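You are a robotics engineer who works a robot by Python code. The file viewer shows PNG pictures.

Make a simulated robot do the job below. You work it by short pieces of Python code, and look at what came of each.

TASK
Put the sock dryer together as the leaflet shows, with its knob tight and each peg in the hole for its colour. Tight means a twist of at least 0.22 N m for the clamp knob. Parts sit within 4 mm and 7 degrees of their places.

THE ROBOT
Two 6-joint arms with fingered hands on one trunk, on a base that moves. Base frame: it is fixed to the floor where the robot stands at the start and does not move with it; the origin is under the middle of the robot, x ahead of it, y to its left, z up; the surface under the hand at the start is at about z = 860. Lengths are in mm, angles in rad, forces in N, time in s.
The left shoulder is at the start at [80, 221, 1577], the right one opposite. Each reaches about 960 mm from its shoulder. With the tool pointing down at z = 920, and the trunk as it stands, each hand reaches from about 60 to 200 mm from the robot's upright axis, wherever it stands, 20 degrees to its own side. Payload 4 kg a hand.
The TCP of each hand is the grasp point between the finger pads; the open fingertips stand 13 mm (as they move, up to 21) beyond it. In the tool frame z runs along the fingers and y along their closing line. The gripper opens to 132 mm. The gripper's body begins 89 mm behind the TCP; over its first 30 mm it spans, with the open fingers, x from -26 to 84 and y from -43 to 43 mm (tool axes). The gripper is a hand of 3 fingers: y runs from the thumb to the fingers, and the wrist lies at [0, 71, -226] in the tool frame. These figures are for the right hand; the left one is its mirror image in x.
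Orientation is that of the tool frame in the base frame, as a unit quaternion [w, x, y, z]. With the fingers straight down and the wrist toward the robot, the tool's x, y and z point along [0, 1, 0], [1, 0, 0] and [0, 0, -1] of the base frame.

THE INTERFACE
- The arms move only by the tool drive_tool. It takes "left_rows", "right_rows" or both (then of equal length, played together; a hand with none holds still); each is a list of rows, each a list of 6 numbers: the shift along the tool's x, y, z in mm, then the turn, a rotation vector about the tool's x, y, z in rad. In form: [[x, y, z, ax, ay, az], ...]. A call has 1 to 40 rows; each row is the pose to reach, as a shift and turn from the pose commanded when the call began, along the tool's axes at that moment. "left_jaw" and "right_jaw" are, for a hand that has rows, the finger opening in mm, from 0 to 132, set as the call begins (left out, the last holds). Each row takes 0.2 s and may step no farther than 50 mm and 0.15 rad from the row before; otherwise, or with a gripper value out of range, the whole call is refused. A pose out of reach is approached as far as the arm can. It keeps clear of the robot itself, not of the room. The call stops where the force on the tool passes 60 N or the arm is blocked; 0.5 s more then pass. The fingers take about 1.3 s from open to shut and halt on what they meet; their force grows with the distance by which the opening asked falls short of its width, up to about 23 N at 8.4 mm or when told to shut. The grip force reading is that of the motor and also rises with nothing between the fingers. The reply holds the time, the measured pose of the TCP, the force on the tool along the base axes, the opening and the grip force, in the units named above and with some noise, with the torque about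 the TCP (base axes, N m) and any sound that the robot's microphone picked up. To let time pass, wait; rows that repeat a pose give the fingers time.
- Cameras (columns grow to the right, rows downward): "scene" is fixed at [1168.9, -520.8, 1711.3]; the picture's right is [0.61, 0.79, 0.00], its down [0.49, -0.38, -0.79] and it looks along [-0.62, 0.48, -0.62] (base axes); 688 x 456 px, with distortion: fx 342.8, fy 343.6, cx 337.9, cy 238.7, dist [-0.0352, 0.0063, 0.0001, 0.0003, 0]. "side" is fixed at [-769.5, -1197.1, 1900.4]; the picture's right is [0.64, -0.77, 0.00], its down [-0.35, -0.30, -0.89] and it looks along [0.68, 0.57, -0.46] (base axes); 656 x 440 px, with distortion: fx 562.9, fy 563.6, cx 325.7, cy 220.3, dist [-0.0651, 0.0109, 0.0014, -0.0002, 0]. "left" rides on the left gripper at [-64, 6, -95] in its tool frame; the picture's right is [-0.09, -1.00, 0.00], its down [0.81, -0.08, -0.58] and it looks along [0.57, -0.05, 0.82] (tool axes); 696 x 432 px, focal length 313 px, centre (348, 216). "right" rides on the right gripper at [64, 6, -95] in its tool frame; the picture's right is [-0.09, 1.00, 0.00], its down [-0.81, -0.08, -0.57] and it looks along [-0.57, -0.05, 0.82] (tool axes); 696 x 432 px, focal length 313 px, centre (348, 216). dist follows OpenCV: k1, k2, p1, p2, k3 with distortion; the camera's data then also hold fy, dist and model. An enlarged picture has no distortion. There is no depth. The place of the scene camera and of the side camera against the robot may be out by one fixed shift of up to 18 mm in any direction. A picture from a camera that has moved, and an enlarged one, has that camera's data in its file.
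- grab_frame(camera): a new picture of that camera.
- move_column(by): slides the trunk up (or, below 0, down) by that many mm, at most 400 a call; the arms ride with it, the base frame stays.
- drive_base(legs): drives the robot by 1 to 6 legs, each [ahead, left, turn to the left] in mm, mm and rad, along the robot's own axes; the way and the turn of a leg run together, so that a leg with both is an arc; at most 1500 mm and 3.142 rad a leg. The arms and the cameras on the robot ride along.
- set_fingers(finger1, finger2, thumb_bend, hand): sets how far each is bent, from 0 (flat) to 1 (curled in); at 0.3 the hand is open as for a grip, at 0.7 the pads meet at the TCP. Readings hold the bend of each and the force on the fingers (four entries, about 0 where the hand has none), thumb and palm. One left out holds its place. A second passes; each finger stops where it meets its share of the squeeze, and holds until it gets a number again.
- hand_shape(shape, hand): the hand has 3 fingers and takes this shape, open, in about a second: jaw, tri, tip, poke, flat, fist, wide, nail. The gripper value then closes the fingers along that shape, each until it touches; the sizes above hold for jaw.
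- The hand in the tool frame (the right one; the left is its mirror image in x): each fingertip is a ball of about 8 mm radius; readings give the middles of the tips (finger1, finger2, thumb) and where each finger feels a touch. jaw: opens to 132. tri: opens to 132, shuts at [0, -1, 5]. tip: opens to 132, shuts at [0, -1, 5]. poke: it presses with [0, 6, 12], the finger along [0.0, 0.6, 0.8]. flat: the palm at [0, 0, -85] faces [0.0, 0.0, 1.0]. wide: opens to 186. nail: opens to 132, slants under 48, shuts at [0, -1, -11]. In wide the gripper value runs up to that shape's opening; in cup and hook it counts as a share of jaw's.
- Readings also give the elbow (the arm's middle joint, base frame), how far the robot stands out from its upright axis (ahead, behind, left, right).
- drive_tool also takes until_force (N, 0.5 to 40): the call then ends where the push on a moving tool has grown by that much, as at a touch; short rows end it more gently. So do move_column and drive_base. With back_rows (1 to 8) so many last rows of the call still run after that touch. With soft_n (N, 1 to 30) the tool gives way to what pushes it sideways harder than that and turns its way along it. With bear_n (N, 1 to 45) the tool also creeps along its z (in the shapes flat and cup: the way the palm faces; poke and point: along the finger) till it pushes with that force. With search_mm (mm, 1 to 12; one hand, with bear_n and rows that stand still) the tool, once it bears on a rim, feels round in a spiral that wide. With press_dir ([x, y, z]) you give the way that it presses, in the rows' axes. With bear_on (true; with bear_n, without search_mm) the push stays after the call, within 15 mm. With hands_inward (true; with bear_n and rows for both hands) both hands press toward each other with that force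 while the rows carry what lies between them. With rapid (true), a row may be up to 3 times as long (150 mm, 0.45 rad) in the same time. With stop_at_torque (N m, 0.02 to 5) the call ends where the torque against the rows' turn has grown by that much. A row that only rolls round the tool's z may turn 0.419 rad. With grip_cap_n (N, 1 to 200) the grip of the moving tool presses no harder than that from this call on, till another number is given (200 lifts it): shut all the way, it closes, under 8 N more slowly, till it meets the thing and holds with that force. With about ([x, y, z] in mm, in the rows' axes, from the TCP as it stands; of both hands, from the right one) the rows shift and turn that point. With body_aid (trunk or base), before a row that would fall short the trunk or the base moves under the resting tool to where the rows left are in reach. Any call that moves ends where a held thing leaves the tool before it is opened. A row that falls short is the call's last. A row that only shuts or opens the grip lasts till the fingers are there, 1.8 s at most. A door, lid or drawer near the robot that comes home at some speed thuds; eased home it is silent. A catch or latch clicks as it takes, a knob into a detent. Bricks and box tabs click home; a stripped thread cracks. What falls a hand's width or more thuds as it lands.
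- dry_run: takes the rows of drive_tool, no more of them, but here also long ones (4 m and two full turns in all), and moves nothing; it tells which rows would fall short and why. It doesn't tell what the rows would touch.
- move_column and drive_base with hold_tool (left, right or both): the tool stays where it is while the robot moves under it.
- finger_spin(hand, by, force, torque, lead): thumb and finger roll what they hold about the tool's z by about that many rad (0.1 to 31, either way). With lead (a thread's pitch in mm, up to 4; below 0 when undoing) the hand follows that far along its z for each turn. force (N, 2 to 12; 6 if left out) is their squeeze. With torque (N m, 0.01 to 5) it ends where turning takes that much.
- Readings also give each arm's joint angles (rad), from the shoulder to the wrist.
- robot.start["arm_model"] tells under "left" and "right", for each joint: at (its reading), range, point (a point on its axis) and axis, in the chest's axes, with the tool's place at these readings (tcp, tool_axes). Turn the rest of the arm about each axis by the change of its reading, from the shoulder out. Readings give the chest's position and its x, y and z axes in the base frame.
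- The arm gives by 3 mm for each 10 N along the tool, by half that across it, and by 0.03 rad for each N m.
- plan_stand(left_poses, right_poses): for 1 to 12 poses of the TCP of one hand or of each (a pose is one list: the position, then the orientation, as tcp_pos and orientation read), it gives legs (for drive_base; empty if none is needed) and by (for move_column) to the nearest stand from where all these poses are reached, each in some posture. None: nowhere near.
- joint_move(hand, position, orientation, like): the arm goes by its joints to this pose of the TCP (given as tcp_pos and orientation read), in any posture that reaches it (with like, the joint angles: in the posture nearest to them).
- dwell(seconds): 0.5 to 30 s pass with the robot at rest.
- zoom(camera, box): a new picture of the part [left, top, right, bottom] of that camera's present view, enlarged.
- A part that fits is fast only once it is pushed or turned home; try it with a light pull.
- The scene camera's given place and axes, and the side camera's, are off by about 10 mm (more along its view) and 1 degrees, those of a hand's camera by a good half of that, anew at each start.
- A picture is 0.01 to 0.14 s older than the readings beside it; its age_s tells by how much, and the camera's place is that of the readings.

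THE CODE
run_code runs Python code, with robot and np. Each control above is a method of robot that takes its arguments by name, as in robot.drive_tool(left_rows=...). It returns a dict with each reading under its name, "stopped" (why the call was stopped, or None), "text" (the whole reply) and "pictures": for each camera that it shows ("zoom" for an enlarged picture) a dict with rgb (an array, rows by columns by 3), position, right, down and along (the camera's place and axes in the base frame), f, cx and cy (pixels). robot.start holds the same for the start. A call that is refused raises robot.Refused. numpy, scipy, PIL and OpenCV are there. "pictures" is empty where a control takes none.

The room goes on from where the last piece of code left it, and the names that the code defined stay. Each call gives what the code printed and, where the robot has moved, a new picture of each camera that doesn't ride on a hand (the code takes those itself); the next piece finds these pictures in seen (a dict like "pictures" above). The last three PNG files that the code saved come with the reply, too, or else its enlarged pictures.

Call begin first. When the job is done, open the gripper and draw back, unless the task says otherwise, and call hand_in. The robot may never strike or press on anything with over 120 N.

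Request:
begin()

```text
The code runs in /workdir/runs/start0.
clock: 0.0
left_tcp_pos: [728.8, 221.8, 1047.5]
left_orientation: [0.176, 0.686, 0.684, 0.174]
left_wrist_force: [0.8, -0.8, 0.0]
left_ft_torque: [-0.02, 0.01, 0.01]
left_opening: 131.9
left_gripper_force: 0.2
left_shape: jaw
left_bend: [0.3, 0.3, 0.3]
left_finger forces: [0.1, 0.1, 0.0, 0.0, 0.0, 0.1]
left_fingertips: [[-12.0, 74.2, 4.8], [11.9, 74.1, 4.5], [-0.5, -74.7, 4.0]]
left_joint angles: [0.0, 0.641, 0.0, 0.99, 0.0, -1.824, 0.0]
left_elbow: [333.0, 223.7, 1299.1]
right_tcp_pos: [617.9, -284.9, 984.6]
right_orientation: [-0.001, 0.708, 0.707, -0.001]
right_wrist_force: [-0.7, 0.4, 0.3]
right_ft_torque: [-0.01, 0.01, -0.03]
right_opening: 131.9
right_gripper_force: 0.1
right_shape: jaw
right_bend: [0.3, 0.3, 0.3]
right_finger forces: [0.0, 0.0, 0.1, 0.0, 0.1, 0.1]
right_fingertips: [[12.5, 74.2, 5.3], [-12.0, 74.2, 5.8], [-0.4, -75.4, 3.3]]
right_joint angles: [0.105, 0.757, 0.0, 0.576, -0.073, -2.025, -0.113]
right_elbow: [363.7, -250.8, 1328.5]
trunk travel left (down, up): [-830.0, 10.0]
robot x, y, heading: [-2.6, -2.1, 0.002]
stands out: [807.0, 290.0, 292.0, 327.0]
chest position: [6.1, 0.4, 1579.6]
chest axes: [[1.0, 0.0, -0.0037], [0.0, 1.0, 0.0002], [0.0037, -0.0002, 1.0]]
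at 0 s; pictures: scene, side
```

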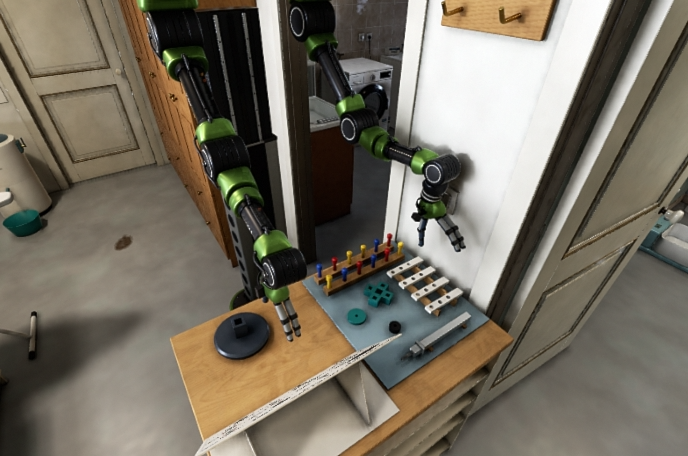

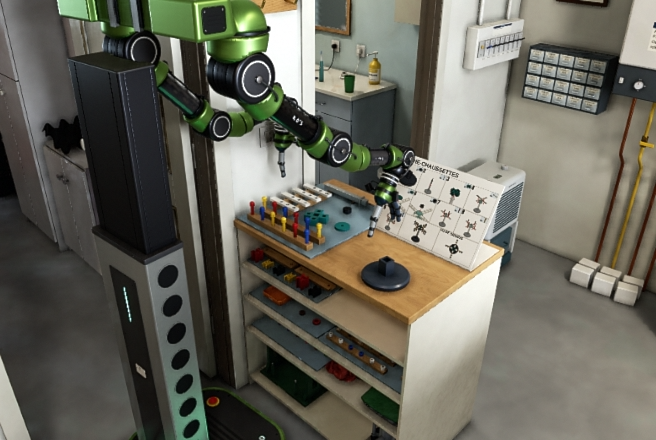

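```python
from PIL import Image
import os
def save(p,name):
    Image.fromarray(p['rgb']).save(name)
r=robot.zoom(camera='side',box=[380,150,510,280]); save(r['pictures']['zoom'],'a.png')
r=robot.zoom(camera='scene',box=[290,220,500,400]); save(r['pictures']['zoom'],'b.png')
r=robot.grab_frame(camera='right'); save(r['pictures']['right'],'c.png')
print(robot.start.keys())
print(robot.start['arm_model'])
print({k:v for k,v in r['pictures']['right'].items() if k!='rgb'})
```

```text
dict_keys(['stopped', 'text', 'clock', 'left_tcp_pos', 'left_orientation', 'left_wrist_force', 'left_ft_torque', 'left_opening', 'left_gripper_force', 'left_shape', 'left_bend', 'left_finger forces', 'left_fingertips', 'left_joint angles', 'left_elbow', 'right_tcp_pos', 'right_orientation', 'right_wrist_force', 'right_ft_torque', 'right_opening', 'right_gripper_force', 'right_shape', 'right_bend', 'right_finger forces', 'right_fingertips', 'right_joint angles', 'right_elbow', 'trunk travel left (down, up)', 'robot x, y, heading', 'stands out', 'chest position', 'chest axes', 'pictures', 'arm_model'])
{'left': {'at': [0.0, 0.63984, 0.0, 0.98908, 0.0, -1.82457, 0.0], 'range': [[-1.8675, 1.8675], [-1.15192, 2.16421], [0.0, 0.0], [0.03491, 2.56563], [-2.86234, 2.86234], [-2.00713, 2.00713], [-3.00197, 3.00197]], 'point': [[73.8, 221.1, 104.0], [74.2, 221.1, 0.4], [141.7, 221.1, -89.6], [329.5, 221.1, -276.8], [441.1, 221.0, -308.0], [673.2, 221.0, -293.6], [659.9, 221.0, -362.3]], 'axis': [[-0.0037, 0.0002, 1.0], [-0.0001, -1.0, 0.0002], [0.0, 0.0, 0.0], [-0.0001, -1.0, 0.0002], [-0.9981, 0.0, -0.0617], [0.0, -1.0, 0.0001], [0.1907, 0.0001, 0.9816]], 'slides': [False, False, False, False, False, False, False], 'tcp': [720.8, 221.0, -525.2], 'tool_axes': [[0.0001, 1.0, -0.0001], [0.8746, 0.0, 0.4849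], [0.4849, -0.0002, -0.8746]]}, 'right': {'at': [0.1042, 0.758, 0.0, 0.57544, -0.07418, -2.02545, -0.11275], 'range': [[-1.8675, 1.8675], [-1.15192, 2.16421], [0.0, 0.0], [0.03491, 2.56563], [-2.86234, 2.86234], [-2.00713, 2.00713], [-3.00197, 3.00197]], 'point': [[73.8, -220.5, 104.1], [74.1, -220.5, 0.5], [151.4, -228.6, -81.0], [358.9, -250.3, -244.7], [456.0, -260.4, -307.0], [681.0, -283.9, -360.8], [636.4, -283.9, -414.7]], 'axis': [[0.0037, -0.0002, -1.0], [-0.104, -0.9946, -0.0002], [0.0, 0.0, 0.0], [-0.104, -0.9946, -0.0002], [0.9676, -0.1011, -0.2315], [-0.0867, -0.9936, 0.0719], [-0.6381, 0.0, -0.7699]], 'slides': [False, False, False, False, False, False, False], 'tcp': [611.7, -283.9, -586.9], 'tool_axes': [[0.0001, 1.0, -0.0001], [1.0, -0.0001, 0.0061], [0.0061, -0.0001, -1.0]]}}
{'position': array([ 625.5, -219.6, 1082.8]), 'right': array([ 9.957e-01, -9.300e-02, -1.000e-04]), 'down': array([-0.076 , -0.8144,  0.5754]), 'along': array([-0.0536, -0.5728, -0.8179]), 'f': 313.2, 'cx': 348.0, 'cy': 216.0, 'age_s': 0.017}
at 0 s; pictures: a.png, b.png, c.png
```

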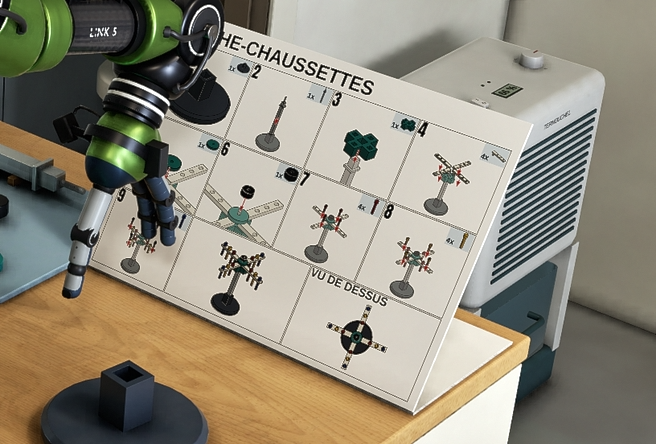

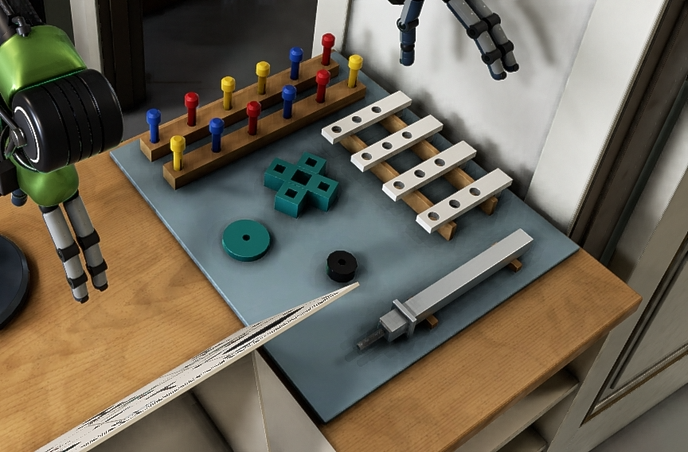

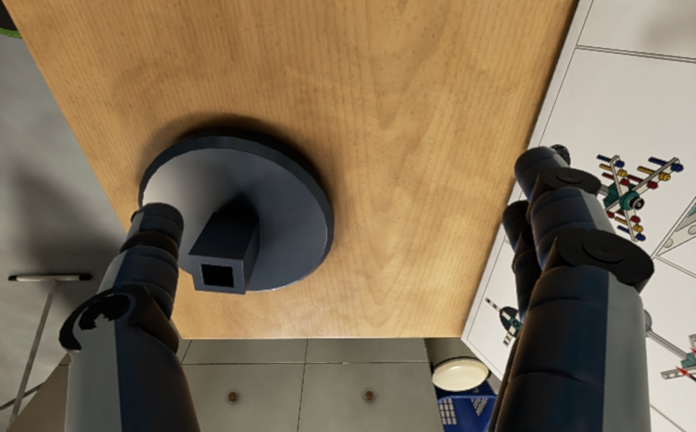

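```python
import numpy as np, cv2, time
from scipy.spatial.transform import Rotation as Rot
np.set_printoptions(precision=2,suppress=True,linewidth=150)
S={'r':robot.start}
def q2R(q): return Rot.from_quat([q[1],q[2],q[3],q[0]]).as_matrix()
def R2q(R):
    q=Rot.from_matrix(R).as_quat(); return [q[3],q[0],q[1],q[2]]
def upd(r):
    S['r']=r; return r
def pose(h):
    r=S['r']; return np.array(r[h+'_tcp_pos']),q2R(r[h+'_orientation'])
def grab(c,name=None):
    r=robot.grab_frame(camera=c); p=r['pictures'][c]
    if name: save(p,name)
    return p
def zoom(c,box,name=None):
    r=robot.zoom(camera=c,box=[int(b) for b in box]); p=r['pictures']['zoom']
    if name: save(p,name)
    return p
def ray(p,u,v):
    fy=p.get('fy',p['f'])
    if p.get('dist') is not None and np.any(np.array(p.get('dist'))!=0):
        K=np.array([[p['f'],0,p['cx']],[0,fy,p['cy']],[0,0,1]])
        x,y=cv2.undistortPoints(np.array([[[u,v]]],float),K,np.array(p['dist'],float))[0,0]
    else:
        x,y=(u-p['cx'])/p['f'],(v-p['cy'])/fy
    d=x*np.array(p['right'])+y*np.array(p['down'])+np.array(p['along'])
    return np.array(p['position'],float),d/np.linalg.norm(d)
def onz(p,u,v,z):
    o,d=ray(p,u,v); return o+d*(z-o[2])/d[2]
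def proj(p,X):
    X=np.array(X,float)-p['position']
    z=X@p['along']; x=X@p['right']/z; y=X@p['down']/z
    if p.get('dist') is not None:
        k1,k2,p1,p2,k3=p['dist']; r2=x*x+y*y; s=1+k1*r2+k2*r2*r2+k3*r2**3
        x,y=x*s+2*p1*x*y+p2*(r2+2*x*x), y*s+p1*(r2+2*y*y)+2*p2*x*y
    return np.stack([p['cx']+p['f']*x,p['cy']+p.get('fy',p['f'])*y],-1)
def tri(obs):
    A=np.zeros((3,3));b=np.zeros(3);rs=[]
    for p,u,v in obs:
        o,d=ray(p,u,v);M=np.eye(3)-np.outer(d,d);A+=M;b+=M@o;rs.append((o,M))
    X=np.linalg.solve(A,b)
    return X,[round(float(np.linalg.norm(M@(X-o))),1) for o,M in rs]
pl0=grab('left','a.png')
pr0=grab('right')
z1=zoom('side',[420,190,500,270],'b.png')
print({k:v for k,v in z1.items() if k!='rgb'})
print({k:v for k,v in robot.start['pictures']['scene'].items() if k!='rgb'})
r=robot.grab_frame(camera='left'); print(r.keys())
```

```text
{'position': array([ -769.5, -1197.1,  1900.4]), 'right': array([ 0.64, -0.77,  0.  ]), 'down': array([-0.35, -0.3 , -0.89]), 'along': array([ 0.68,  0.57, -0.46]), 'f': 3103.9, 'cx': -416.4, 'cy': 168.3, 'age_s': 0.125}
{'position': array([1168.9, -520.8, 1711.3]), 'right': array([0.61, 0.79, 0.  ]), 'down': array([ 0.49, -0.38, -0.79]), 'along': array([-0.62,  0.48, -0.62]), 'f': 342.8, 'cx': 337.9, 'cy': 238.7, 'fy': 343.6, 'dist': array([-0.04,  0.01,  0.  ,  0.  ,  0.  ]), 'model': 'radial', 'age_s': 0.107}
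dict_keys(['stopped', 'text', 'taken', 'pictures'])
at 0 s; pictures: a.png, b.png
```

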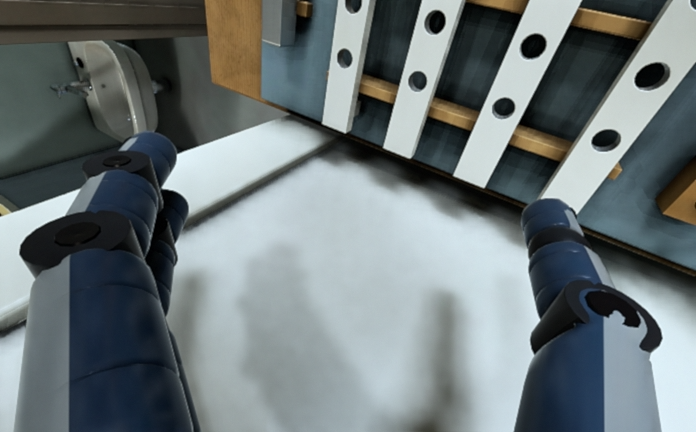

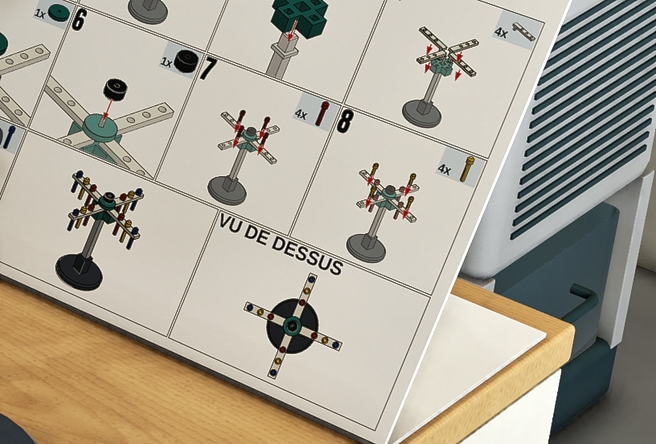

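```python
sc=robot.start['pictures']['scene']; sd=robot.start['pictures']['side']
for n,(u,v,z) in dict(tabNL=(170,338,860),tabFR=(514,340,860),tabNR=(396,236,860),base=(242,335,875),hub=(378,293,885),wash=(357,316,870),knob=(395,326,880),postTip=(403,357,880),postEnd=(468,315,890),matC1=(302,281,862),matC2=(388,389,862),matC3=(490,320,862),leafL=(198,452,860),pegs1=(319,268,920),pegs2=(389,236,920),pegs3=(329,278,920),pegs4=(401,245,920),arm1a=(389,274,890),arm1b=(421,259,890),arm4a=(427,310,890),arm4b=(460,291,890)).items():
    print(n,onz(sc,u,v,z))
print('side')
for n,(u,v,z) in dict(tabNL=(409,317,860),tabFL=(503,250,860),tabNR=(235,219,860),leafBR=(469,270,860),base=(385,274,875)).items():
    print(n,onz(sd,u,v,z))
print(tri([(sc,401,336),(sd,398,153)]))
print('base by hand', onz(pr0,236,210,878))
print(pl0['position'],pl0['along'])
for (u,v) in [(344,58),(417,80),(503,107),(606,140),(653,76),(533,46)]:
    print(onz(pl0,u,v,895))
```

```text
tabNL [ 385.52 -545.23  860.  ]
tabFR [1009.99  255.31  860.  ]
tabNR [442.81 334.83 860.  ]
base [ 516.58 -372.26  875.  ]
hub [642.81  48.05 885.  ]
wash [664.07 -58.12 870.  ]
knob [767.65   1.66 880.  ]
postTip [855.22 -54.88 880.  ]
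postEnd [879.62 199.64 890.  ]
matC1 [ 426.53 -106.7   862.  ]
matC2 [ 890.43 -143.26  862.  ]
matC3 [923.98 261.87 862.  ]
leafL [ 737.36 -589.19  860.  ]
pegs1 [460.67 -56.32 920.  ]
pegs2 [477.89 253.57 920.  ]
pegs3 [519.32 -57.76 920.  ]
pegs4 [543.13 250.8  920.  ]
arm1a [604.56 134.13 890.  ]
arm1b [619.53 279.79 890.  ]
arm4a [789.94 115.96 890.  ]
arm4b [803.26 262.04 890.  ]
side
tabNL [ 435.75 -512.85  860.  ]
tabFL [ 992.53 -562.38  860.  ]
tabNR [529.82 368.97 860.  ]
leafBR [ 789.94 -529.46  860.  ]
base [ 564.91 -334.74  875.  ]
(array([ 911.77, -153.32, 1145.5 ]), [17.3, 17.3])
base by hand [ 524.64 -349.05  878.  ]
[ 689.   157.4 1133. ] [ 0.34  0.57 -0.74]
[817.84 197.25 895.  ]
[756.79 202.4  895.  ]
[695.3  208.22 895.  ]
[633.13 214.47 895.  ]
[629.38 177.46 895.  ]
[691.38 171.64 895.  ]
at 0 s; pictures: none, as the robot has not moved
```

```python
AM=robot.start['arm_model']
JI=[0,1,3,4,5,6]
def fk_c(h,q,links=False):
    m=AM[h]; R=np.eye(3); t=np.zeros(3); pts=[]; axs=[]
    for i in range(7):
        a=np.array(m['axis'][i]); p=np.array(m['point'][i])
        pts.append(R@p+t); axs.append(R@a)
        if i==2: continue
        a=a/np.linalg.norm(a)
        Ri,_=cv2.Rodrigues(a*(q[i]-m['at'][i]))
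        t=R@(p-Ri@p)+t; R=R@Ri
    T=np.array(m['tool_axes']).T
    u,_,vt=np.linalg.svd(T); T=u@vt
    P=R@np.array(m['tcp'])+t
    return (P,R@T,np.array(pts),np.array(axs)) if links else (P,R@T)
def chest():
    r=S['r']; return np.array(r['chest position']),np.array(r['chest axes']).T
def ik(h,P,R,q0,ch=None,it=60):
    cp,cR=ch if ch is not None else chest()
    Pc=cR.T@(np.array(P,float)+[0,0,5]-cp); Rc=cR.T@R
    q=np.array(q0,float); rg=np.array(AM[h]['range'])
    for k in range(it):
        p,Rr,pts,axs=fk_c(h,q,True)
        e=np.r_[(Pc-p)/300,cv2.Rodrigues(Rc@Rr.T)[0].ravel()]
        if np.linalg.norm(e)<1e-4: break
        J=np.array([np.r_[np.cross(axs[i],p-pts[i])/300,axs[i]] for i in JI]).T
        dq=J.T@np.linalg.solve(J@J.T+1e-4*np.eye(6),e)
        n=np.abs(dq).max()
        if n>0.4: dq*=0.4/n
        q[JI]+=dq; q=np.clip(q,rg[:,0],rg[:,1])
    mg=np.min(np.minimum(q-rg[:,0],rg[:,1]-q)[JI])
    return q,np.linalg.norm(e),mg
def ik_all(h,P,R,ch=None):
    out=[]
    for j4 in (-2,0,2):
        for j5 in (-1.2,1.2):
            for j6 in (-2,0,2):
                q,e,mg=ik(h,P,R,[0,0.6,0,1.0,j4,j5,j6],ch,40)
                if e<2e-3 and not any(np.abs(q-o[0]).max()<0.1 for o in out): out.append((q,mg))
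    return sorted(out,key=lambda o:-o[1])
def Rz(a): return Rot.from_euler('z',a,degrees=True).as_matrix()
def Rx(a): return Rot.from_euler('x',a,degrees=True).as_matrix()
def Ry(a): return Rot.from_euler('y',a,degrees=True).as_matrix()
D0=np.array([[0,1,0],[1,0,0],[0,0,-1.]])
def Dn(yaw): return Rz(yaw)@D0   # tool y along heading yaw
t=time.time()
for h,P in (('right',[525,-349,1130]),('right',[640,50,890]),('right',[500,100,920]),('left',[640,50,890]),('left',[865,90,890]),('left',[525,-349,1130])):
    print(h,P)
    for yaw in range(-180,180,45):
        print('  ',yaw,[(o[0][JI],round(o[1],2)) for o in ik_all(h,P,Dn(yaw))])
print(time.time()-t)
```

```text
right [525, -349, 1130]
   -180 [(array([ 0.33,  0.13,  2.  ,  0.21, -1.46,  2.86]), np.float64(0.14))]
   -135 [(array([ 0.43,  0.22,  1.88,  0.66, -1.76,  2.17]), np.float64(0.25)), (array([ 0.43,  0.22,  1.88, -2.48,  1.76, -0.97]), np.float64(0.25))]
   -90 []
   -45 []
   0 []
   45 []
   90 [(array([ 0.13,  0.26,  1.83, -0.73, -1.88, -2.01]), np.float64(0.13)), (array([0.13, 0.26, 1.83, 2.41, 1.88, 1.14]), np.float64(0.13))]
   135 [(array([ 0.2 ,  0.14,  1.98, -0.37, -1.52, -2.65]), np.float64(0.35)), (array([0.2 , 0.14, 1.98, 2.78, 1.52, 0.49]), np.float64(0.09))]
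right [640, 50, 890]
   -180 []
   -135 [(array([-0.41,  0.74,  0.29,  0.6 , -0.44,  2.29]), np.float64(0.25)), (array([-0.41,  0.74,  0.29, -2.54,  0.44, -0.85]), np.float64(0.25))]
   -90 []
   -45 []
   0 []
   45 []
   90 []
   135 []
right [500, 100, 920]
   -180 [(array([-0.74,  0.28,  1.18, -0.55, -0.97, -2.2 ]), np.float64(0.81)), (array([-0.74,  0.28,  1.18,  2.59,  0.97,  0.95]), np.float64(0.27))]
   -135 [(array([-0.63,  0.23,  1.24,  0.14, -0.78,  2.92]), np.float64(0.08))]
   -90 [(array([-0.54,  0.32,  1.11,  0.66, -1.12,  1.91]), np.float64(0.88)), (array([-0.54,  0.32,  1.11, -2.48,  1.12, -1.23]), np.float64(0.38))]
   -45 [(array([-0.52,  0.52,  0.79,  0.67, -1.54,  1.21]), np.float64(0.47)), (array([-0.52,  0.53,  0.79, -2.47,  1.54, -1.94]), np.float64(0.39))]
   0 []
   45 []
   90 [(array([-0.75,  0.72,  0.44, -0.49, -1.67, -0.74]), np.float64(0.34)), (array([-0.75,  0.72,  0.44,  2.65,  1.66,  2.4 ]), np.float64(0.21))]
   135 [(array([-0.79,  0.45,  0.92, -0.71, -1.41, -1.44]), np.float64(0.59)), (array([-0.79,  0.45,  0.92,  2.43,  1.41,  1.71]), np.float64(0.43))]
left [640, 50, 890]
   -180 [(array([-0.34,  0.48,  0.78, -0.38, -0.62, -2.57]), np.float64(0.43)), (array([-0.34,  0.48,  0.78,  2.77,  0.62,  0.57]), np.float64(0.1))]
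   -135 [(array([-0.41,  0.76,  0.25, -0.85, -0.92, -1.44]), np.float64(0.22)), (array([-0.41,  0.76,  0.24,  2.29,  0.92,  1.7 ]), np.float64(0.21))]
   -90 []
   -45 []
   0 []
   45 []
   90 []
   135 [(array([-0.23,  0.5 ,  0.73,  0.56, -0.69,  2.26]), np.float64(0.7)), (array([-0.23,  0.5 ,  0.73, -2.59,  0.69, -0.89]), np.float64(0.28))]
left [865, 90, 890]
   -180 []
   -135 []
   -90 []
   -45 []
   0 []
   45 []
   90 []
   135 []
left [525, -349, 1130]
   -180 [(array([-0.99,  1.05,  0.44, -0.63, -1.14, -1.98]), np.float64(0.4)), (array([-0.99,  1.05,  0.44,  2.51,  1.14,  1.16]), np.float64(0.35))]
   -135 []
   -90 []
   -45 []
   0 []
   45 []
   90 [(array([-0.84,  0.95,  0.65,  0.5 , -1.09,  2.29]), np.float64(0.61)), (array([-0.84,  0.95,  0.65, -2.64,  1.09, -0.85]), np.float64(0.22))]
   135 [(array([-0.92,  0.86,  0.81, -0.11, -0.98, -2.98]), np.float64(0.02))]
31.132355213165283
at 0 s; pictures: none, as the robot has not moved
```

```python
def mkrows(h,way,step=40,astep=0.12,start=None):
    P0,R0=start if start is not None else pose(h)
    rows=[];Pa,Ra=P0,R0;poses=[]
    for P,R in way:
        P=Pa if P is None else np.array(P,float); R=Ra if R is None else R
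        rv=Rot.from_matrix(Ra.T@R).as_rotvec()
        n=max(1,int(np.ceil(max(np.linalg.norm(P-Pa)/step,np.linalg.norm(rv)/astep))))
        for i in range(1,n+1):
            Pi=Pa+(P-Pa)*i/n; Ri=Ra@Rot.from_rotvec(rv*i/n).as_matrix()
            rows.append([float(x) for x in np.r_[R0.T@(Pi-P0),Rot.from_matrix(R0.T@Ri).as_rotvec()]]); poses.append((Pi,Ri))
        Pa,Ra=P,R
    return rows,poses
def jq(h): return np.array(S['r'][h+'_joint angles'])
def chk(h,way,q=None,start=None,ch=None,v=True):
    rows,poses=mkrows(h,way,start=start)
    q=jq(h) if q is None else q; mn=9;me=0;mj=0
    for P,R in poses:
        q2,e,mg=ik(h,P,R,q,ch); mj=max(mj,np.abs(q2-q).max()); q=q2; mn=min(mn,mg); me=max(me,e)
    if v: print('chk',h,len(rows),'rows; margin %.2f err %.3f jump %.2f'%(mn,me,mj),q[JI])
    return me<5e-3 and mj<0.6,q
def st(h,r=None):
    r=r or S['r']
    P,R=np.array(r[h+'_tcp_pos']),q2R(r[h+'_orientation'])
    print(h,'P',P,'z',R[:,2].round(3).tolist(),'y',R[:,1].round(3).tolist(),'F',r[h+'_wrist_force'],'T',r[h+'_ft_torque'],'open',r[h+'_opening'],'gf',r[h+'_gripper_force'],'stop',r['stopped'])
def go(h,P=None,R=None,jaw=None,step=40,astep=0.12,way=None,hold=0,v=True,force=False,**kw):
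    way=way or [(P,R)]
    ok,q=chk(h,way,v=False)
    if not ok and not force:
        chk(h,way); raise Exception('path not ok')
    rows,_=mkrows(h,way,step,astep)
    rows+= [rows[-1]]*hold
    assert len(rows)<=40,len(rows)
    a={h+'_rows':rows}
    if jaw is not None: a[h+'_jaw']=jaw
    r=upd(robot.drive_tool(**a,**kw))
    if v: st(h)
    return r
def rel(h,d,**kw):
    P,R=pose(h); return go(h,P+np.array(d,float),R,**kw)
Rl=Ry(-30)@Dn(90)
print(Rl)
way=[([600,-300,1070],Ry(-15)@Dn(20)),([600,-350,1080],Rl)]
chk('right',way)
rows,_=mkrows('right',way)
print(robot.dry_run(right_rows=rows)['text'])
```

```text
[[-0.87  0.    0.5 ]
 [ 0.    1.    0.  ]
 [-0.5   0.   -0.87]]
chk right 15 rows; margin 0.00 err 0.263 jump 0.30 [ 0.14  0.1   1.79 -0.64 -1.33 -1.55]
right hand would fall short: row 1, 2, 3, 4, 5, 6, 7, 8, 9, 10, 11, 12, 13, 14, 15 (row 1: joint 5 at its end (1 is at the shoulder); short by 22.0 mm and 0.105 rad; another posture of the arm reaches the last pose; with body_aid the robot looks for a place from which the rows are in reach)
right fingertips at the last pose, as now bent (base frame): [[591.0, -275.0, 1072.0], [611.0, -275.0, 1084.0], [601.0, -424.0, 1079.0]]
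at 0 s; pictures: scene, side
```

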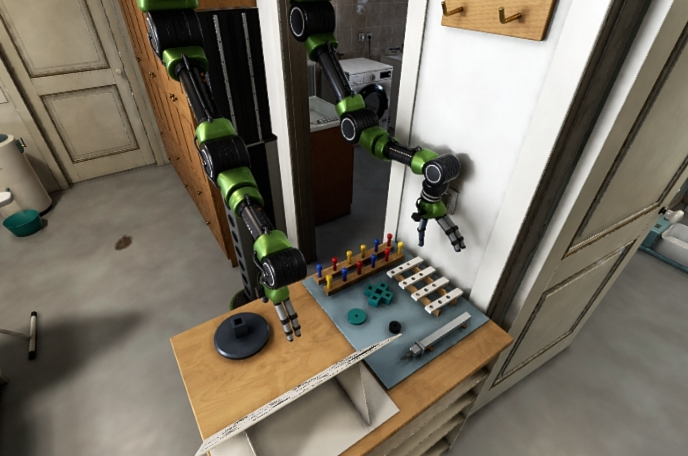

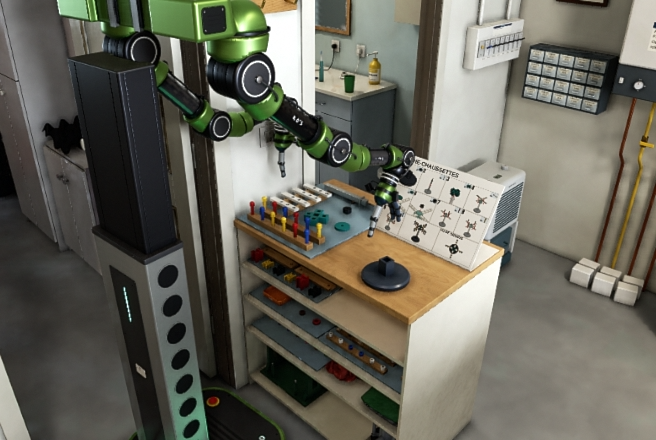

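```python
way=[([630,-290,1000],Ry(-25)@Dn(0)),([600,-300,1050],Ry(-35)@Dn(45)),([600,-350,1080],Rl)]
ok,q=chk('right',way)
rows,_=mkrows('right',way)
t=robot.dry_run(right_rows=rows)['text'];print(t)
```

```text
chk right 18 rows; margin 0.00 err 0.046 jump 0.24 [ 0.14  0.1   1.79 -0.64 -1.33 -1.55]
right hand would fall short: row 1, 2, 3, 4, 5, 6, 7, 8, 9, 10, 11, 12 (row 1: joint 5 at its end (1 is at the shoulder); short by 5.0 mm and 0.105 rad; another posture of the arm reaches the last pose; with body_aid the robot looks for a place from which the rows are in reach)
right fingertips at the last pose, as now bent (base frame): [[591.0, -275.0, 1072.0], [611.0, -275.0, 1084.0], [601.0, -424.0, 1079.0]]
at 0 s; pictures: scene, side
```

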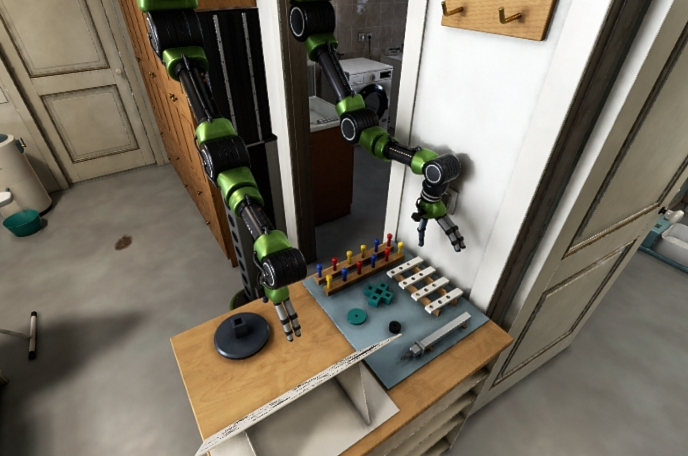

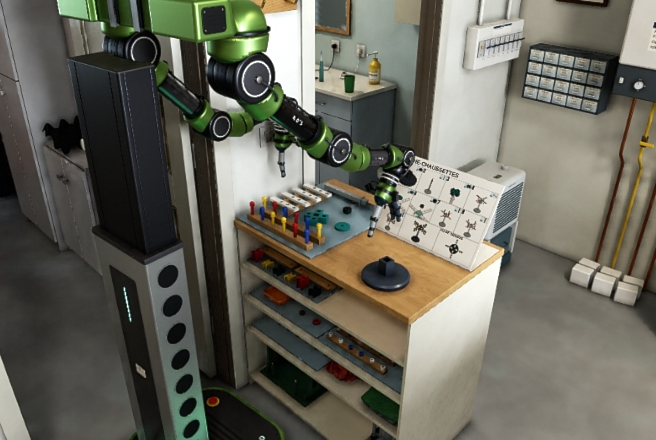

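```python
def fk(h,q,ch=None,links=False):
    cp,cR=ch if ch is not None else chest()
    p,R,pts,axs=fk_c(h,q,True)
    if links: return cR@p+cp-[0,0,5],cR@R,(pts@cR.T+cp)
    return cR@p+cp-[0,0,5],cR@R
def jway(h,qs,P=None,R=None,n=None):
    q0=jq(h); way=[]
    for q1 in qs:
        m=n or max(2,int(np.ceil(np.abs(q1-q0).max()/0.2)))
        for i in range(1,m+1): way.append(fk(h,q0+(q1-q0)*i/m))
        q0=q1
    if P is not None: way[-1]=(np.array(P,float),R)
    return way
qt,e,mg=ik('right',[600,-350,1080],Rl,q)
way=jway('right',[qt],[600,-350,1080],Rl)
for P,R in way: print(P,R[:,2])
chk('right',way)
rows,_=mkrows('right',way,45,0.14)
print(len(rows),robot.dry_run(right_rows=rows)['text'])
```

```text
[ 633.91 -289.09  977.32] [ 0.14  0.03 -0.99]
[ 646.93 -294.81  976.87] [ 0.25  0.07 -0.97]
[ 653.77 -300.86  982.56] [ 0.34  0.09 -0.94]
[ 654.28 -307.61  993.45] [ 0.4   0.11 -0.91]
[ 648.68 -315.53 1008.82] [ 0.45  0.12 -0.89]
[ 637.41 -325.04 1028.3 ] [ 0.47  0.1  -0.88]
[ 621.01 -336.5  1051.91] [ 0.49  0.06 -0.87]
[ 600. -350. 1080.] [ 0.5   0.   -0.87]
chk right 16 rows; margin 0.03 err 0.000 jump 0.09 [ 0.14  0.1   1.79 -0.64 -1.33 -1.55]
16 every row is in reach
right fingertips at the last pose, as now bent (base frame): [[591.0, -275.0, 1072.0], [611.0, -275.0, 1084.0], [601.0, -424.0, 1079.0]]
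at 0 s; pictures: scene, side
```

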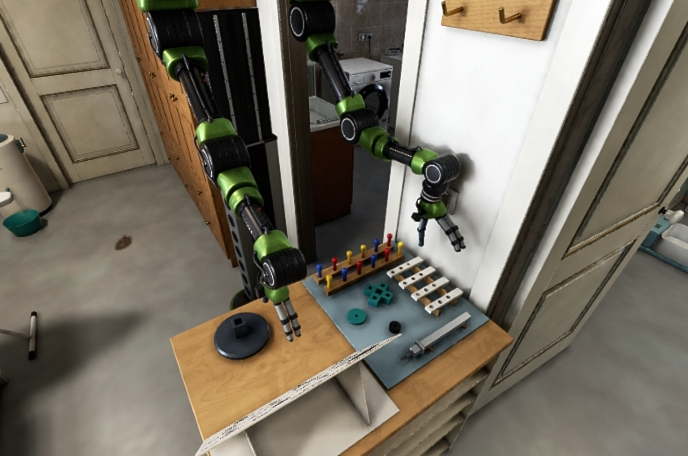

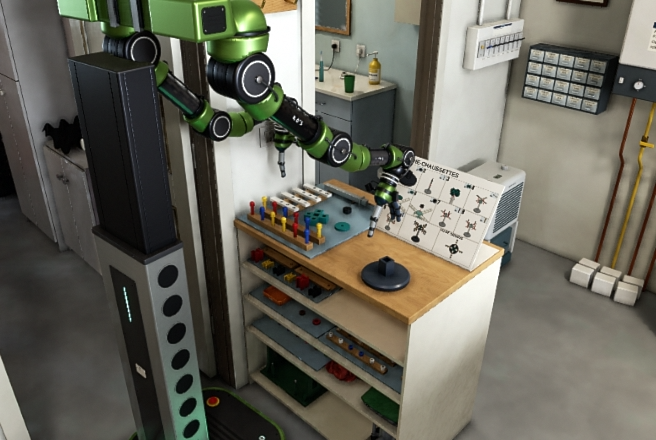

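```python
r=go('right',way=way,step=45,astep=0.14)
print(r['text'])
p=grab('right'); Image.fromarray(p['rgb'][::-1,::-1]).save('a.png')
z=zoom('side',[370,150,520,275],'b.png')
```

```text
right P [ 597.8 -350.7 1084.7] z [0.502, -0.002, -0.865] y [-0.005, 1.0, -0.005] F [-0.3, 0.4, 0.3] T [0.01, 0.02, -0.02] open 131.9 gf 0.1 stop None
clock: 4.5
left_tcp_pos: [728.6, 221.4, 1047.5]
left_orientation: [0.174, 0.685, 0.685, 0.174]
left_wrist_force: [0.6, -0.3, 1.4]
left_ft_torque: [0.0, 0.0, 0.0]
left_opening: 131.9
left_gripper_force: 0.1
left_shape: jaw
left_bend: [0.3, 0.3, 0.3]
left_finger forces: [0.0, 0.1, 0.1, 0.0, 0.0, 0.0]
left_fingertips: [[-12.0, 74.2, 4.8], [11.9, 74.1, 4.5], [-0.5, -74.7, 4.0]]
left_joint angles: [0.0, 0.644, 0.0, 0.979, 0.0, -1.822, 0.0]
left_elbow: [334.8, 218.6, 1299.6]
right_tcp_pos: [597.8, -350.7, 1084.7]
right_orientation: [0.26, -0.003, 0.966, -0.002]
right_wrist_force: [-0.3, 0.4, 0.3]
right_ft_torque: [0.01, 0.02, -0.02]
right_opening: 131.9
right_gripper_force: 0.1
right_shape: jaw
right_bend: [0.3, 0.3, 0.3]
right_finger forces: [0.0, 0.1, 0.0, 0.1, 0.0, 0.0]
right_fingertips: [[12.5, 74.2, 5.3], [-12.0, 74.2, 5.8], [-0.4, -75.4, 3.3]]
right_joint angles: [0.145, 0.082, 0.0, 1.813, -0.642, -1.326, -1.55]
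right_elbow: [147.0, -230.4, 1207.3]
right joints allow a turn about the tool's z of: [1.222, -1.047]
trunk travel left (down, up): [-830.0, 10.0]
robot x, y, heading: [-2.6, -2.1, 0.002]
stands out: [807.0, 290.0, 292.0, 437.0]
chest position: [4.8, -1.0, 1578.7]
chest axes: [[1.0, 0.0, -0.0028], [0.0, 1.0, 0.0002], [0.0028, -0.0002, 1.0]]
at 4 s; pictures: scene, side, a.png, b.png
```

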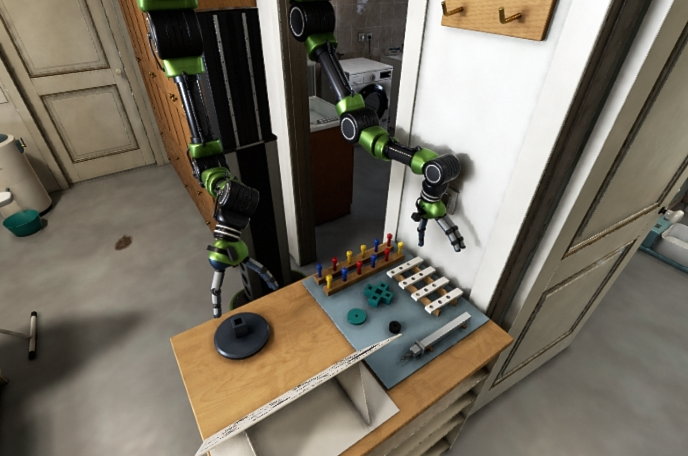

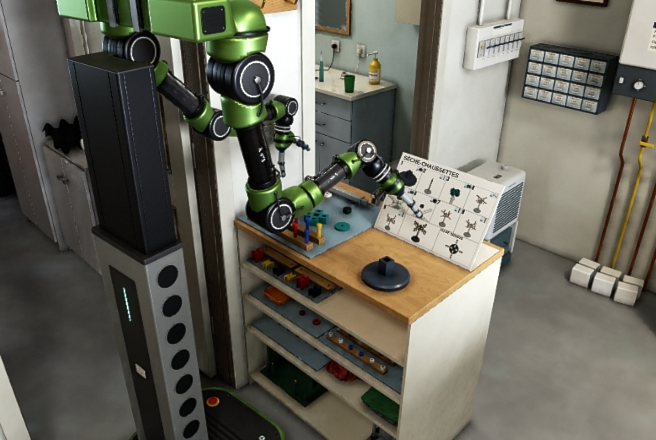

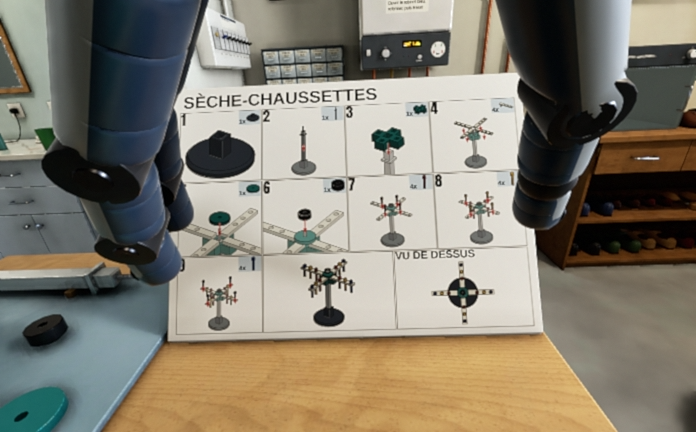

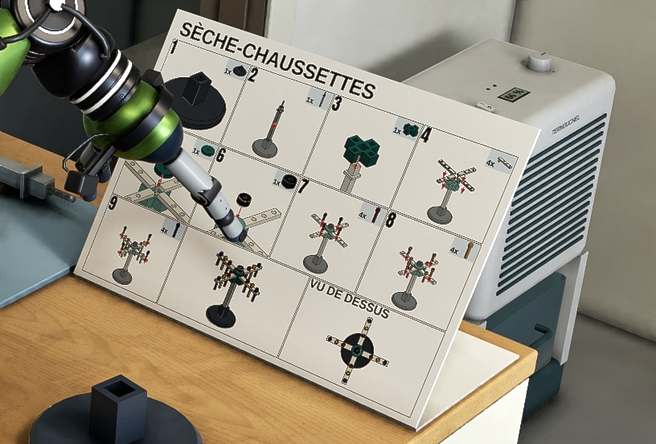

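```python
def zflip(box,name):
    l,t,r_,b=box
    p=zoom('right',[696-r_,432-b,696-l,432-t]); Image.fromarray(p['rgb'][::-1,::-1]).save(name); return p
zflip([175,95,350,200],'a.png')
zflip([345,90,525,200],'b.png')
zflip([175,170,350,275],'c.png');
```

```text
at 4 s; pictures: a.png, b.png, c.png
```

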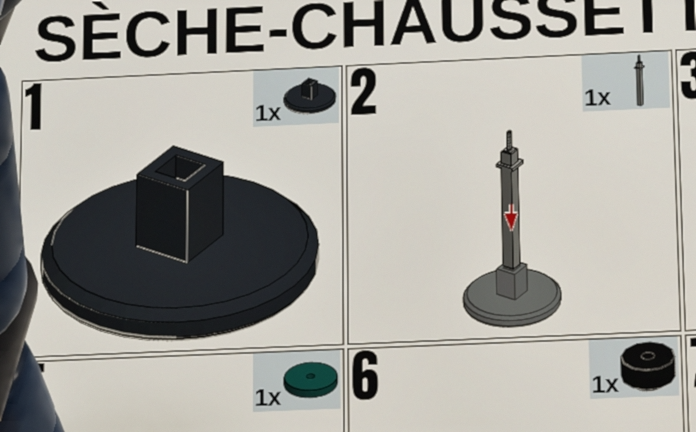

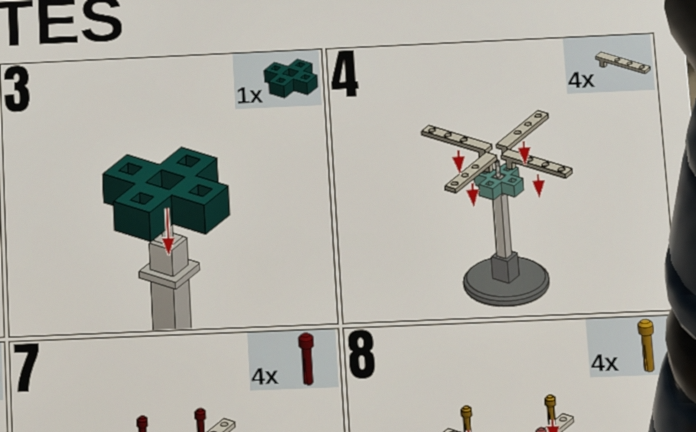

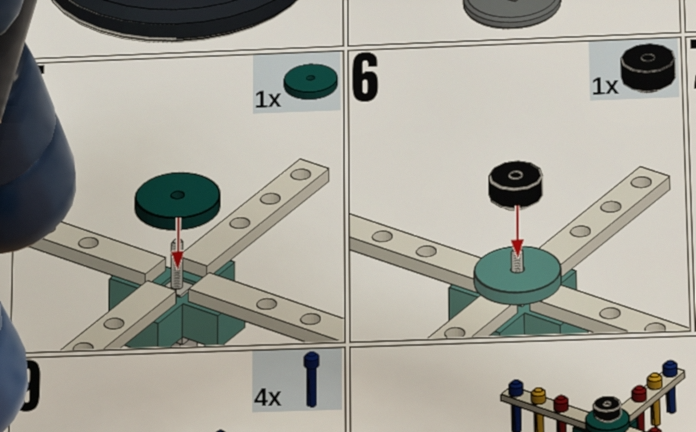

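```python
zflip([345,165,525,255],'a.png')
zflip([175,245,390,340],'b.png')
zflip([400,250,530,335],'c.png');
```

```text
at 4 s; pictures: a.png, b.png, c.png
```

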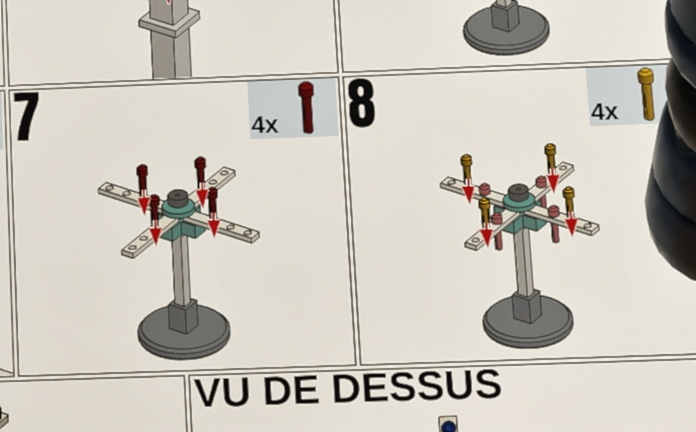

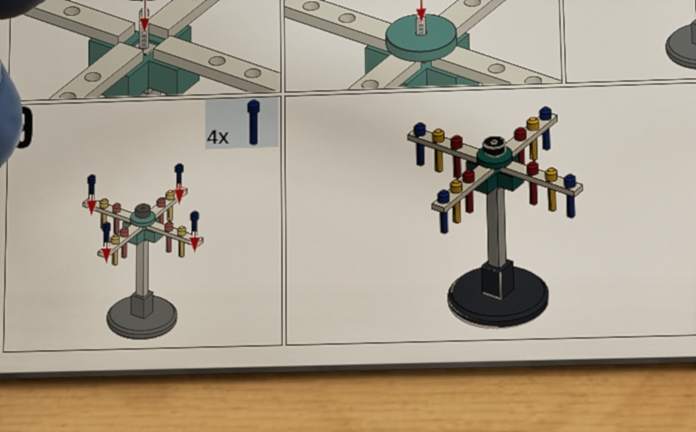

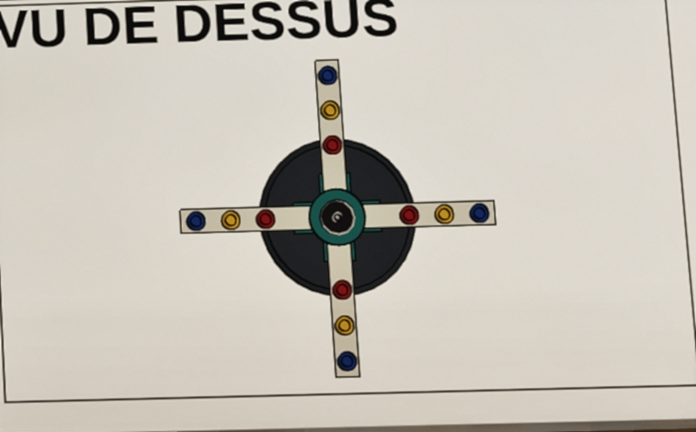

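```python
Ps=[];Qs=[]
for i in range(6):
    r=upd(robot.dwell(seconds=0.5)); Ps.append(r['right_tcp_pos']); Qs.append(r['right_orientation'])
print(np.array(Ps)); print(np.array(Qs).round(5).tolist())
for box in ([0,0,348,216],[348,0,696,216],[0,216,348,432]):
    p=zoom('right',box); print({k:(np.round(v,5).tolist() if k!='rgb' else v.shape) for k,v in p.items()})
p=grab('right'); print({k:(np.round(v,5).tolist() if k!='rgb' else v.shape) for k,v in p.items()})
```

```text
[[ 597.9 -350.6 1084.7]
 [ 598.  -350.6 1084.6]
 [ 598.  -350.6 1084.7]
 [ 598.  -350.6 1084.7]
 [ 598.  -350.6 1084.7]
 [ 598.  -350.6 1084.7]]
[[0.26, -0.003, 0.966, -0.002], [0.26, -0.002, 0.966, -0.001], [0.26, -0.002, 0.966, -0.001], [0.26, -0.002, 0.966, -0.001], [0.26, -0.002, 0.966, -0.001], [0.26, -0.002, 0.966, -0.001]]
{'position': [494.9, -344.5, 1134.1], 'right': [0.0792, 0.9958, 0.0443], 'down': [0.4152, -0.0735, 0.9068], 'along': [0.9062, -0.0534, -0.4193], 'f': 626.4, 'cx': 696.0, 'cy': 432.0, 'age_s': 0.02, 'rgb': (432, 696, 3)}
{'position': [494.9, -344.5, 1134.1], 'right': [0.0792, 0.9958, 0.0443], 'down': [0.4152, -0.0735, 0.9068], 'along': [0.9062, -0.0534, -0.4193], 'f': 626.4, 'cx': 0.0, 'cy': 432.0, 'age_s': 0.02, 'rgb': (432, 696, 3)}
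{'position': [494.9, -344.5, 1134.1], 'right': [0.0792, 0.9958, 0.0443], 'down': [0.4152, -0.0735, 0.9068], 'along': [0.9062, -0.0534, -0.4193], 'f': 626.4, 'cx': 696.0, 'cy': 0.0, 'age_s': 0.02, 'rgb': (432, 696, 3)}
{'position': [494.9, -344.5, 1134.1], 'right': [0.0792, 0.9958, 0.0443], 'down': [0.4152, -0.0735, 0.9068], 'along': [0.9062, -0.0534, -0.4193], 'f': 313.2, 'cx': 348.0, 'cy': 216.0, 'age_s': 0.02, 'rgb': (432, 696, 3)}
at 8 s; pictures: scene, side, 031_zoom.png, 032_zoom.png, 033_zoom.png
```

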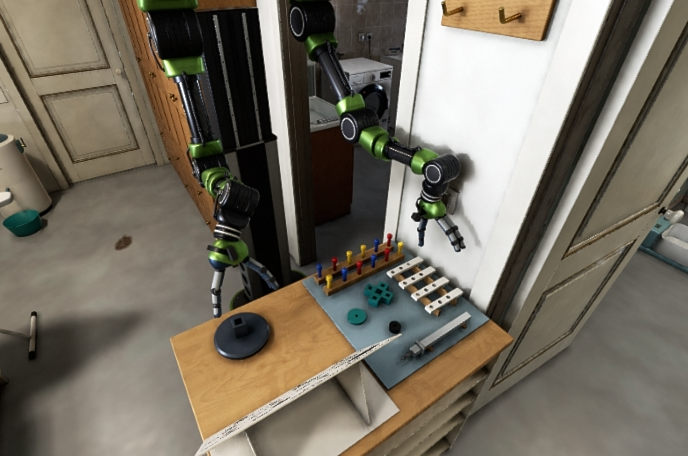

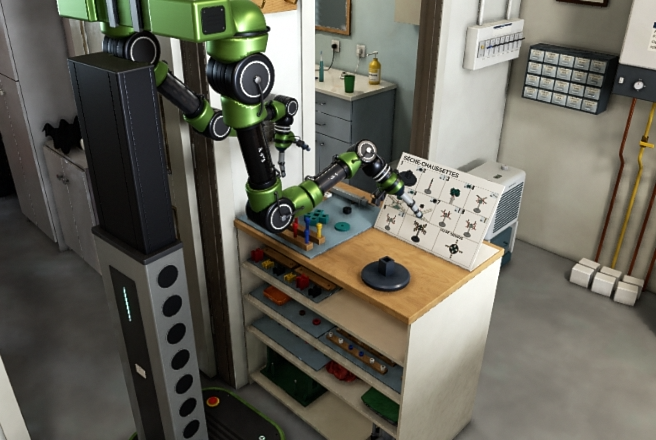

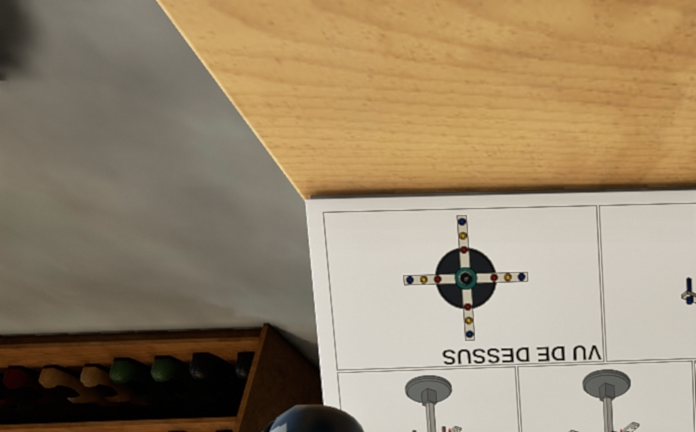

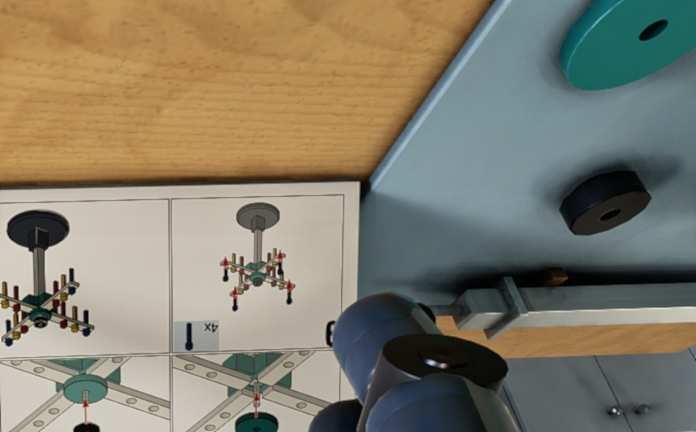

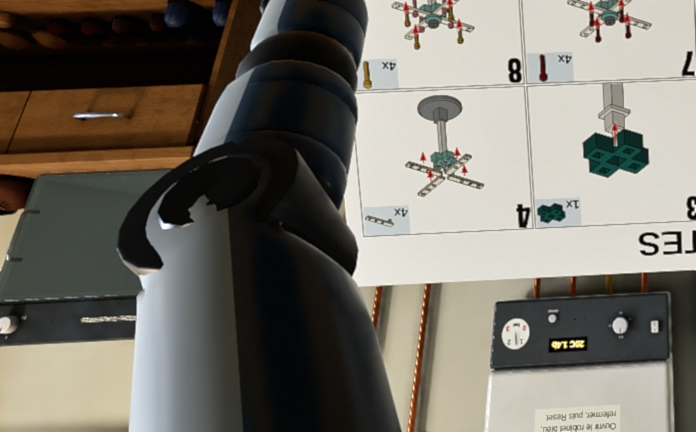

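```python
def shot(h,k=2,name=None,flip=False):
    w,hh=696//k,432//k
    img=np.zeros((432*k,696*k,3),np.uint8)
    for j in range(k):
        for i in range(k):
            p=robot.zoom(camera=h,box=[i*w,j*hh,(i+1)*w,(j+1)*hh])['pictures']['zoom']
            img[j*432:(j+1)*432,i*696:(i+1)*696]=p['rgb']
            if i==0 and j==0: p0=dict(p)
    p0['rgb']=img; p0['hand']=h; p0['tcp']=pose(h)
    if name: Image.fromarray(img[::-1,::-1] if flip else img).save(name)
    return p0
def jgo(h,P,R,q0=None,via=(),run=True,**kw):
    q,e,mg=ik(h,P,R,jq(h) if q0 is None else q0)
    if e>2e-3: raise Exception('no ik %s %s'%(q,e))
    way=jway(h,list(via)+[q],P,R)
    if not run: return q,mg,way
    return go(h,way=way,step=45,astep=0.14,**kw)
cal=[([600,-350,1080],Rl),
([620,-250,1080],Rz(-25)@Ry(-25)@Dn(90)),
([620,-450,1080],Rz(20)@Ry(-25)@Dn(90)),
([640,-420,1100],Ry(-25)@Dn(130)),
([660,-420,1100],Ry(-35)@Dn(160)),
([650,-350,1120],Ry(-10)@Dn(100)),
([640,-300,1100],Ry(-35)@Dn(55)),
([660,-350,1040],Ry(-45)@Dn(90)),
([560,-350,1050],Ry(10)@Dn(120)),
([540,-380,1030],Ry(0)@Dn(160)),
]
q=jq('right')
for P,R in cal:
    q,e,mg=ik('right',P,R,q); print(P,q[JI],round(e,4),round(mg,2))
```

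```text
[600, -350, 1080] [ 0.14  0.1   1.79 -0.64 -1.33 -1.54] 0.0 0.68
[620, -250, 1080] [-0.16  0.31  1.53 -0.84 -1.85 -1.06] 0.0 0.16
[620, -450, 1080] [ 0.43  0.25  1.61 -0.26 -1.11 -2.16] 0.0 0.84
[640, -420, 1100] [ 0.33  0.2   1.69 -0.31 -0.91 -2.41] 0.0 0.6
[660, -420, 1100] [ 0.42  0.15  1.65  0.35 -0.55 -3.  ] 0.2989 0.0
[650, -350, 1120] [ 0.11  0.43  1.52 -0.65 -1.55 -1.92] 0.0 0.46
[640, -300, 1100] [ 0.04  0.26  1.68 -0.55 -1.72 -0.97] 0.0 0.28
[660, -350, 1040] [ 0.14  0.12  1.55 -0.76 -0.96 -1.19] 0.0 1.02
[560, -350, 1050] [ 0.14  0.31  1.52 -0.55 -1.53 -2.35] 0.0 0.48
[540, -380, 1030] [ 0.33  0.1   1.73 -0.01 -1.13 -3.  ] 0.1231 0.0
at 8 s; pictures: none, as the robot has not moved
```

```python
cal[4]=([660,-380,1100],Ry(-25)@Dn(148))
cal[9]=([540,-330,1030],Ry(0)@Dn(150))
CR=[]
for i,(P,R) in enumerate(cal):
    q,mg,way=jgo('right',P,R,run=False)
    zmin=min(w[0][2] for w in way); xmax=max(w[0][0] for w in way)
    assert zmin>1000 and xmax<700,(zmin,xmax)
    jgo('right',P,R,hold=2)
    CR.append(shot('right',2))
def sheet(ps,name,w=464,nc=3):
    h=int(w*432/696); nr=(len(ps)+nc-1)//nc
    im=np.zeros((nr*h,nc*w,3),np.uint8)
    for i,p in enumerate(ps): im[i//nc*h:(i//nc+1)*h,i%nc*w:(i%nc+1)*w]=cv2.resize(p['rgb'],(w,h),interpolation=cv2.INTER_AREA)
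    Image.fromarray(im).save(name)
sheet(CR,'a.png')
```

```text
right P [ 599.3 -348.8 1077.8] z [0.5, -0.001, -0.866] y [-0.001, 1.0, -0.002] F [0.6, 0.3, -0.4] T [0.02, 0.01, -0.02] open 131.9 gf 0.1 stop None
right P [ 622.  -248.7 1081.1] z [0.386, -0.179, -0.905] y [0.427, 0.904, 0.004] F [0.6, 0.1, -0.4] T [-0.02, 0.05, 0.01] open 131.9 gf 0.2 stop None
right P [ 620.  -451.5 1078.9] z [0.393, 0.146, -0.908] y [-0.34, 0.94, 0.004] F [1.2, 0.3, 0.2] T [0.01, 0.02, -0.01] open 131.9 gf 0.0 stop None
right P [ 640.  -418.7 1100.3] z [0.417, 0.003, -0.909] y [-0.589, 0.763, -0.268] F [0.9, 0.1, 0.1] T [0.03, 0.04, -0.01] open 131.9 gf 0.1 stop None
right P [ 659.8 -381.  1099.1] z [0.429, 0.001, -0.903] y [-0.765, 0.532, -0.363] F [-0.1, -0.3, 0.1] T [-0.04, 0.01, 0.02] open 131.9 gf 0.1 stop None
right P [ 650.5 -348.9 1122.3] z [0.172, -0.005, -0.985] y [-0.169, 0.985, -0.035] F [-0.3, -0.5, -0.2] T [0.0, 0.01, 0.03] open 131.9 gf 0.1 stop None
right P [ 638.2 -299.5 1098.8] z [0.572, 0.0, -0.82] y [0.469, 0.82, 0.327] F [0.1, -0.1, -0.4] T [0.01, -0.02, -0.01] open 131.9 gf 0.0 stop None
right P [ 661.3 -349.4 1038.3] z [0.706, 0.006, -0.708] y [-0.002, 1.0, 0.006] F [0.2, 0.0, -0.2] T [0.0, 0.02, -0.03] open 131.9 gf 0.1 stop None
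right P [ 560.2 -350.9 1049.7] z [-0.172, 0.002, -0.985] y [-0.487, 0.869, 0.087] F [0.5, 1.2, 0.0] T [0.02, -0.01, 0.0] open 131.9 gf 0.2 stop None
right P [ 539.1 -330.2 1031.4] z [0.002, -0.003, -1.0] y [-0.867, 0.498, -0.003] F [0.5, 0.7, 0.2] T [0.02, 0.01, -0.02] open 131.9 gf 0.0 stop None
at 30 s; pictures: scene, side, a.png
```

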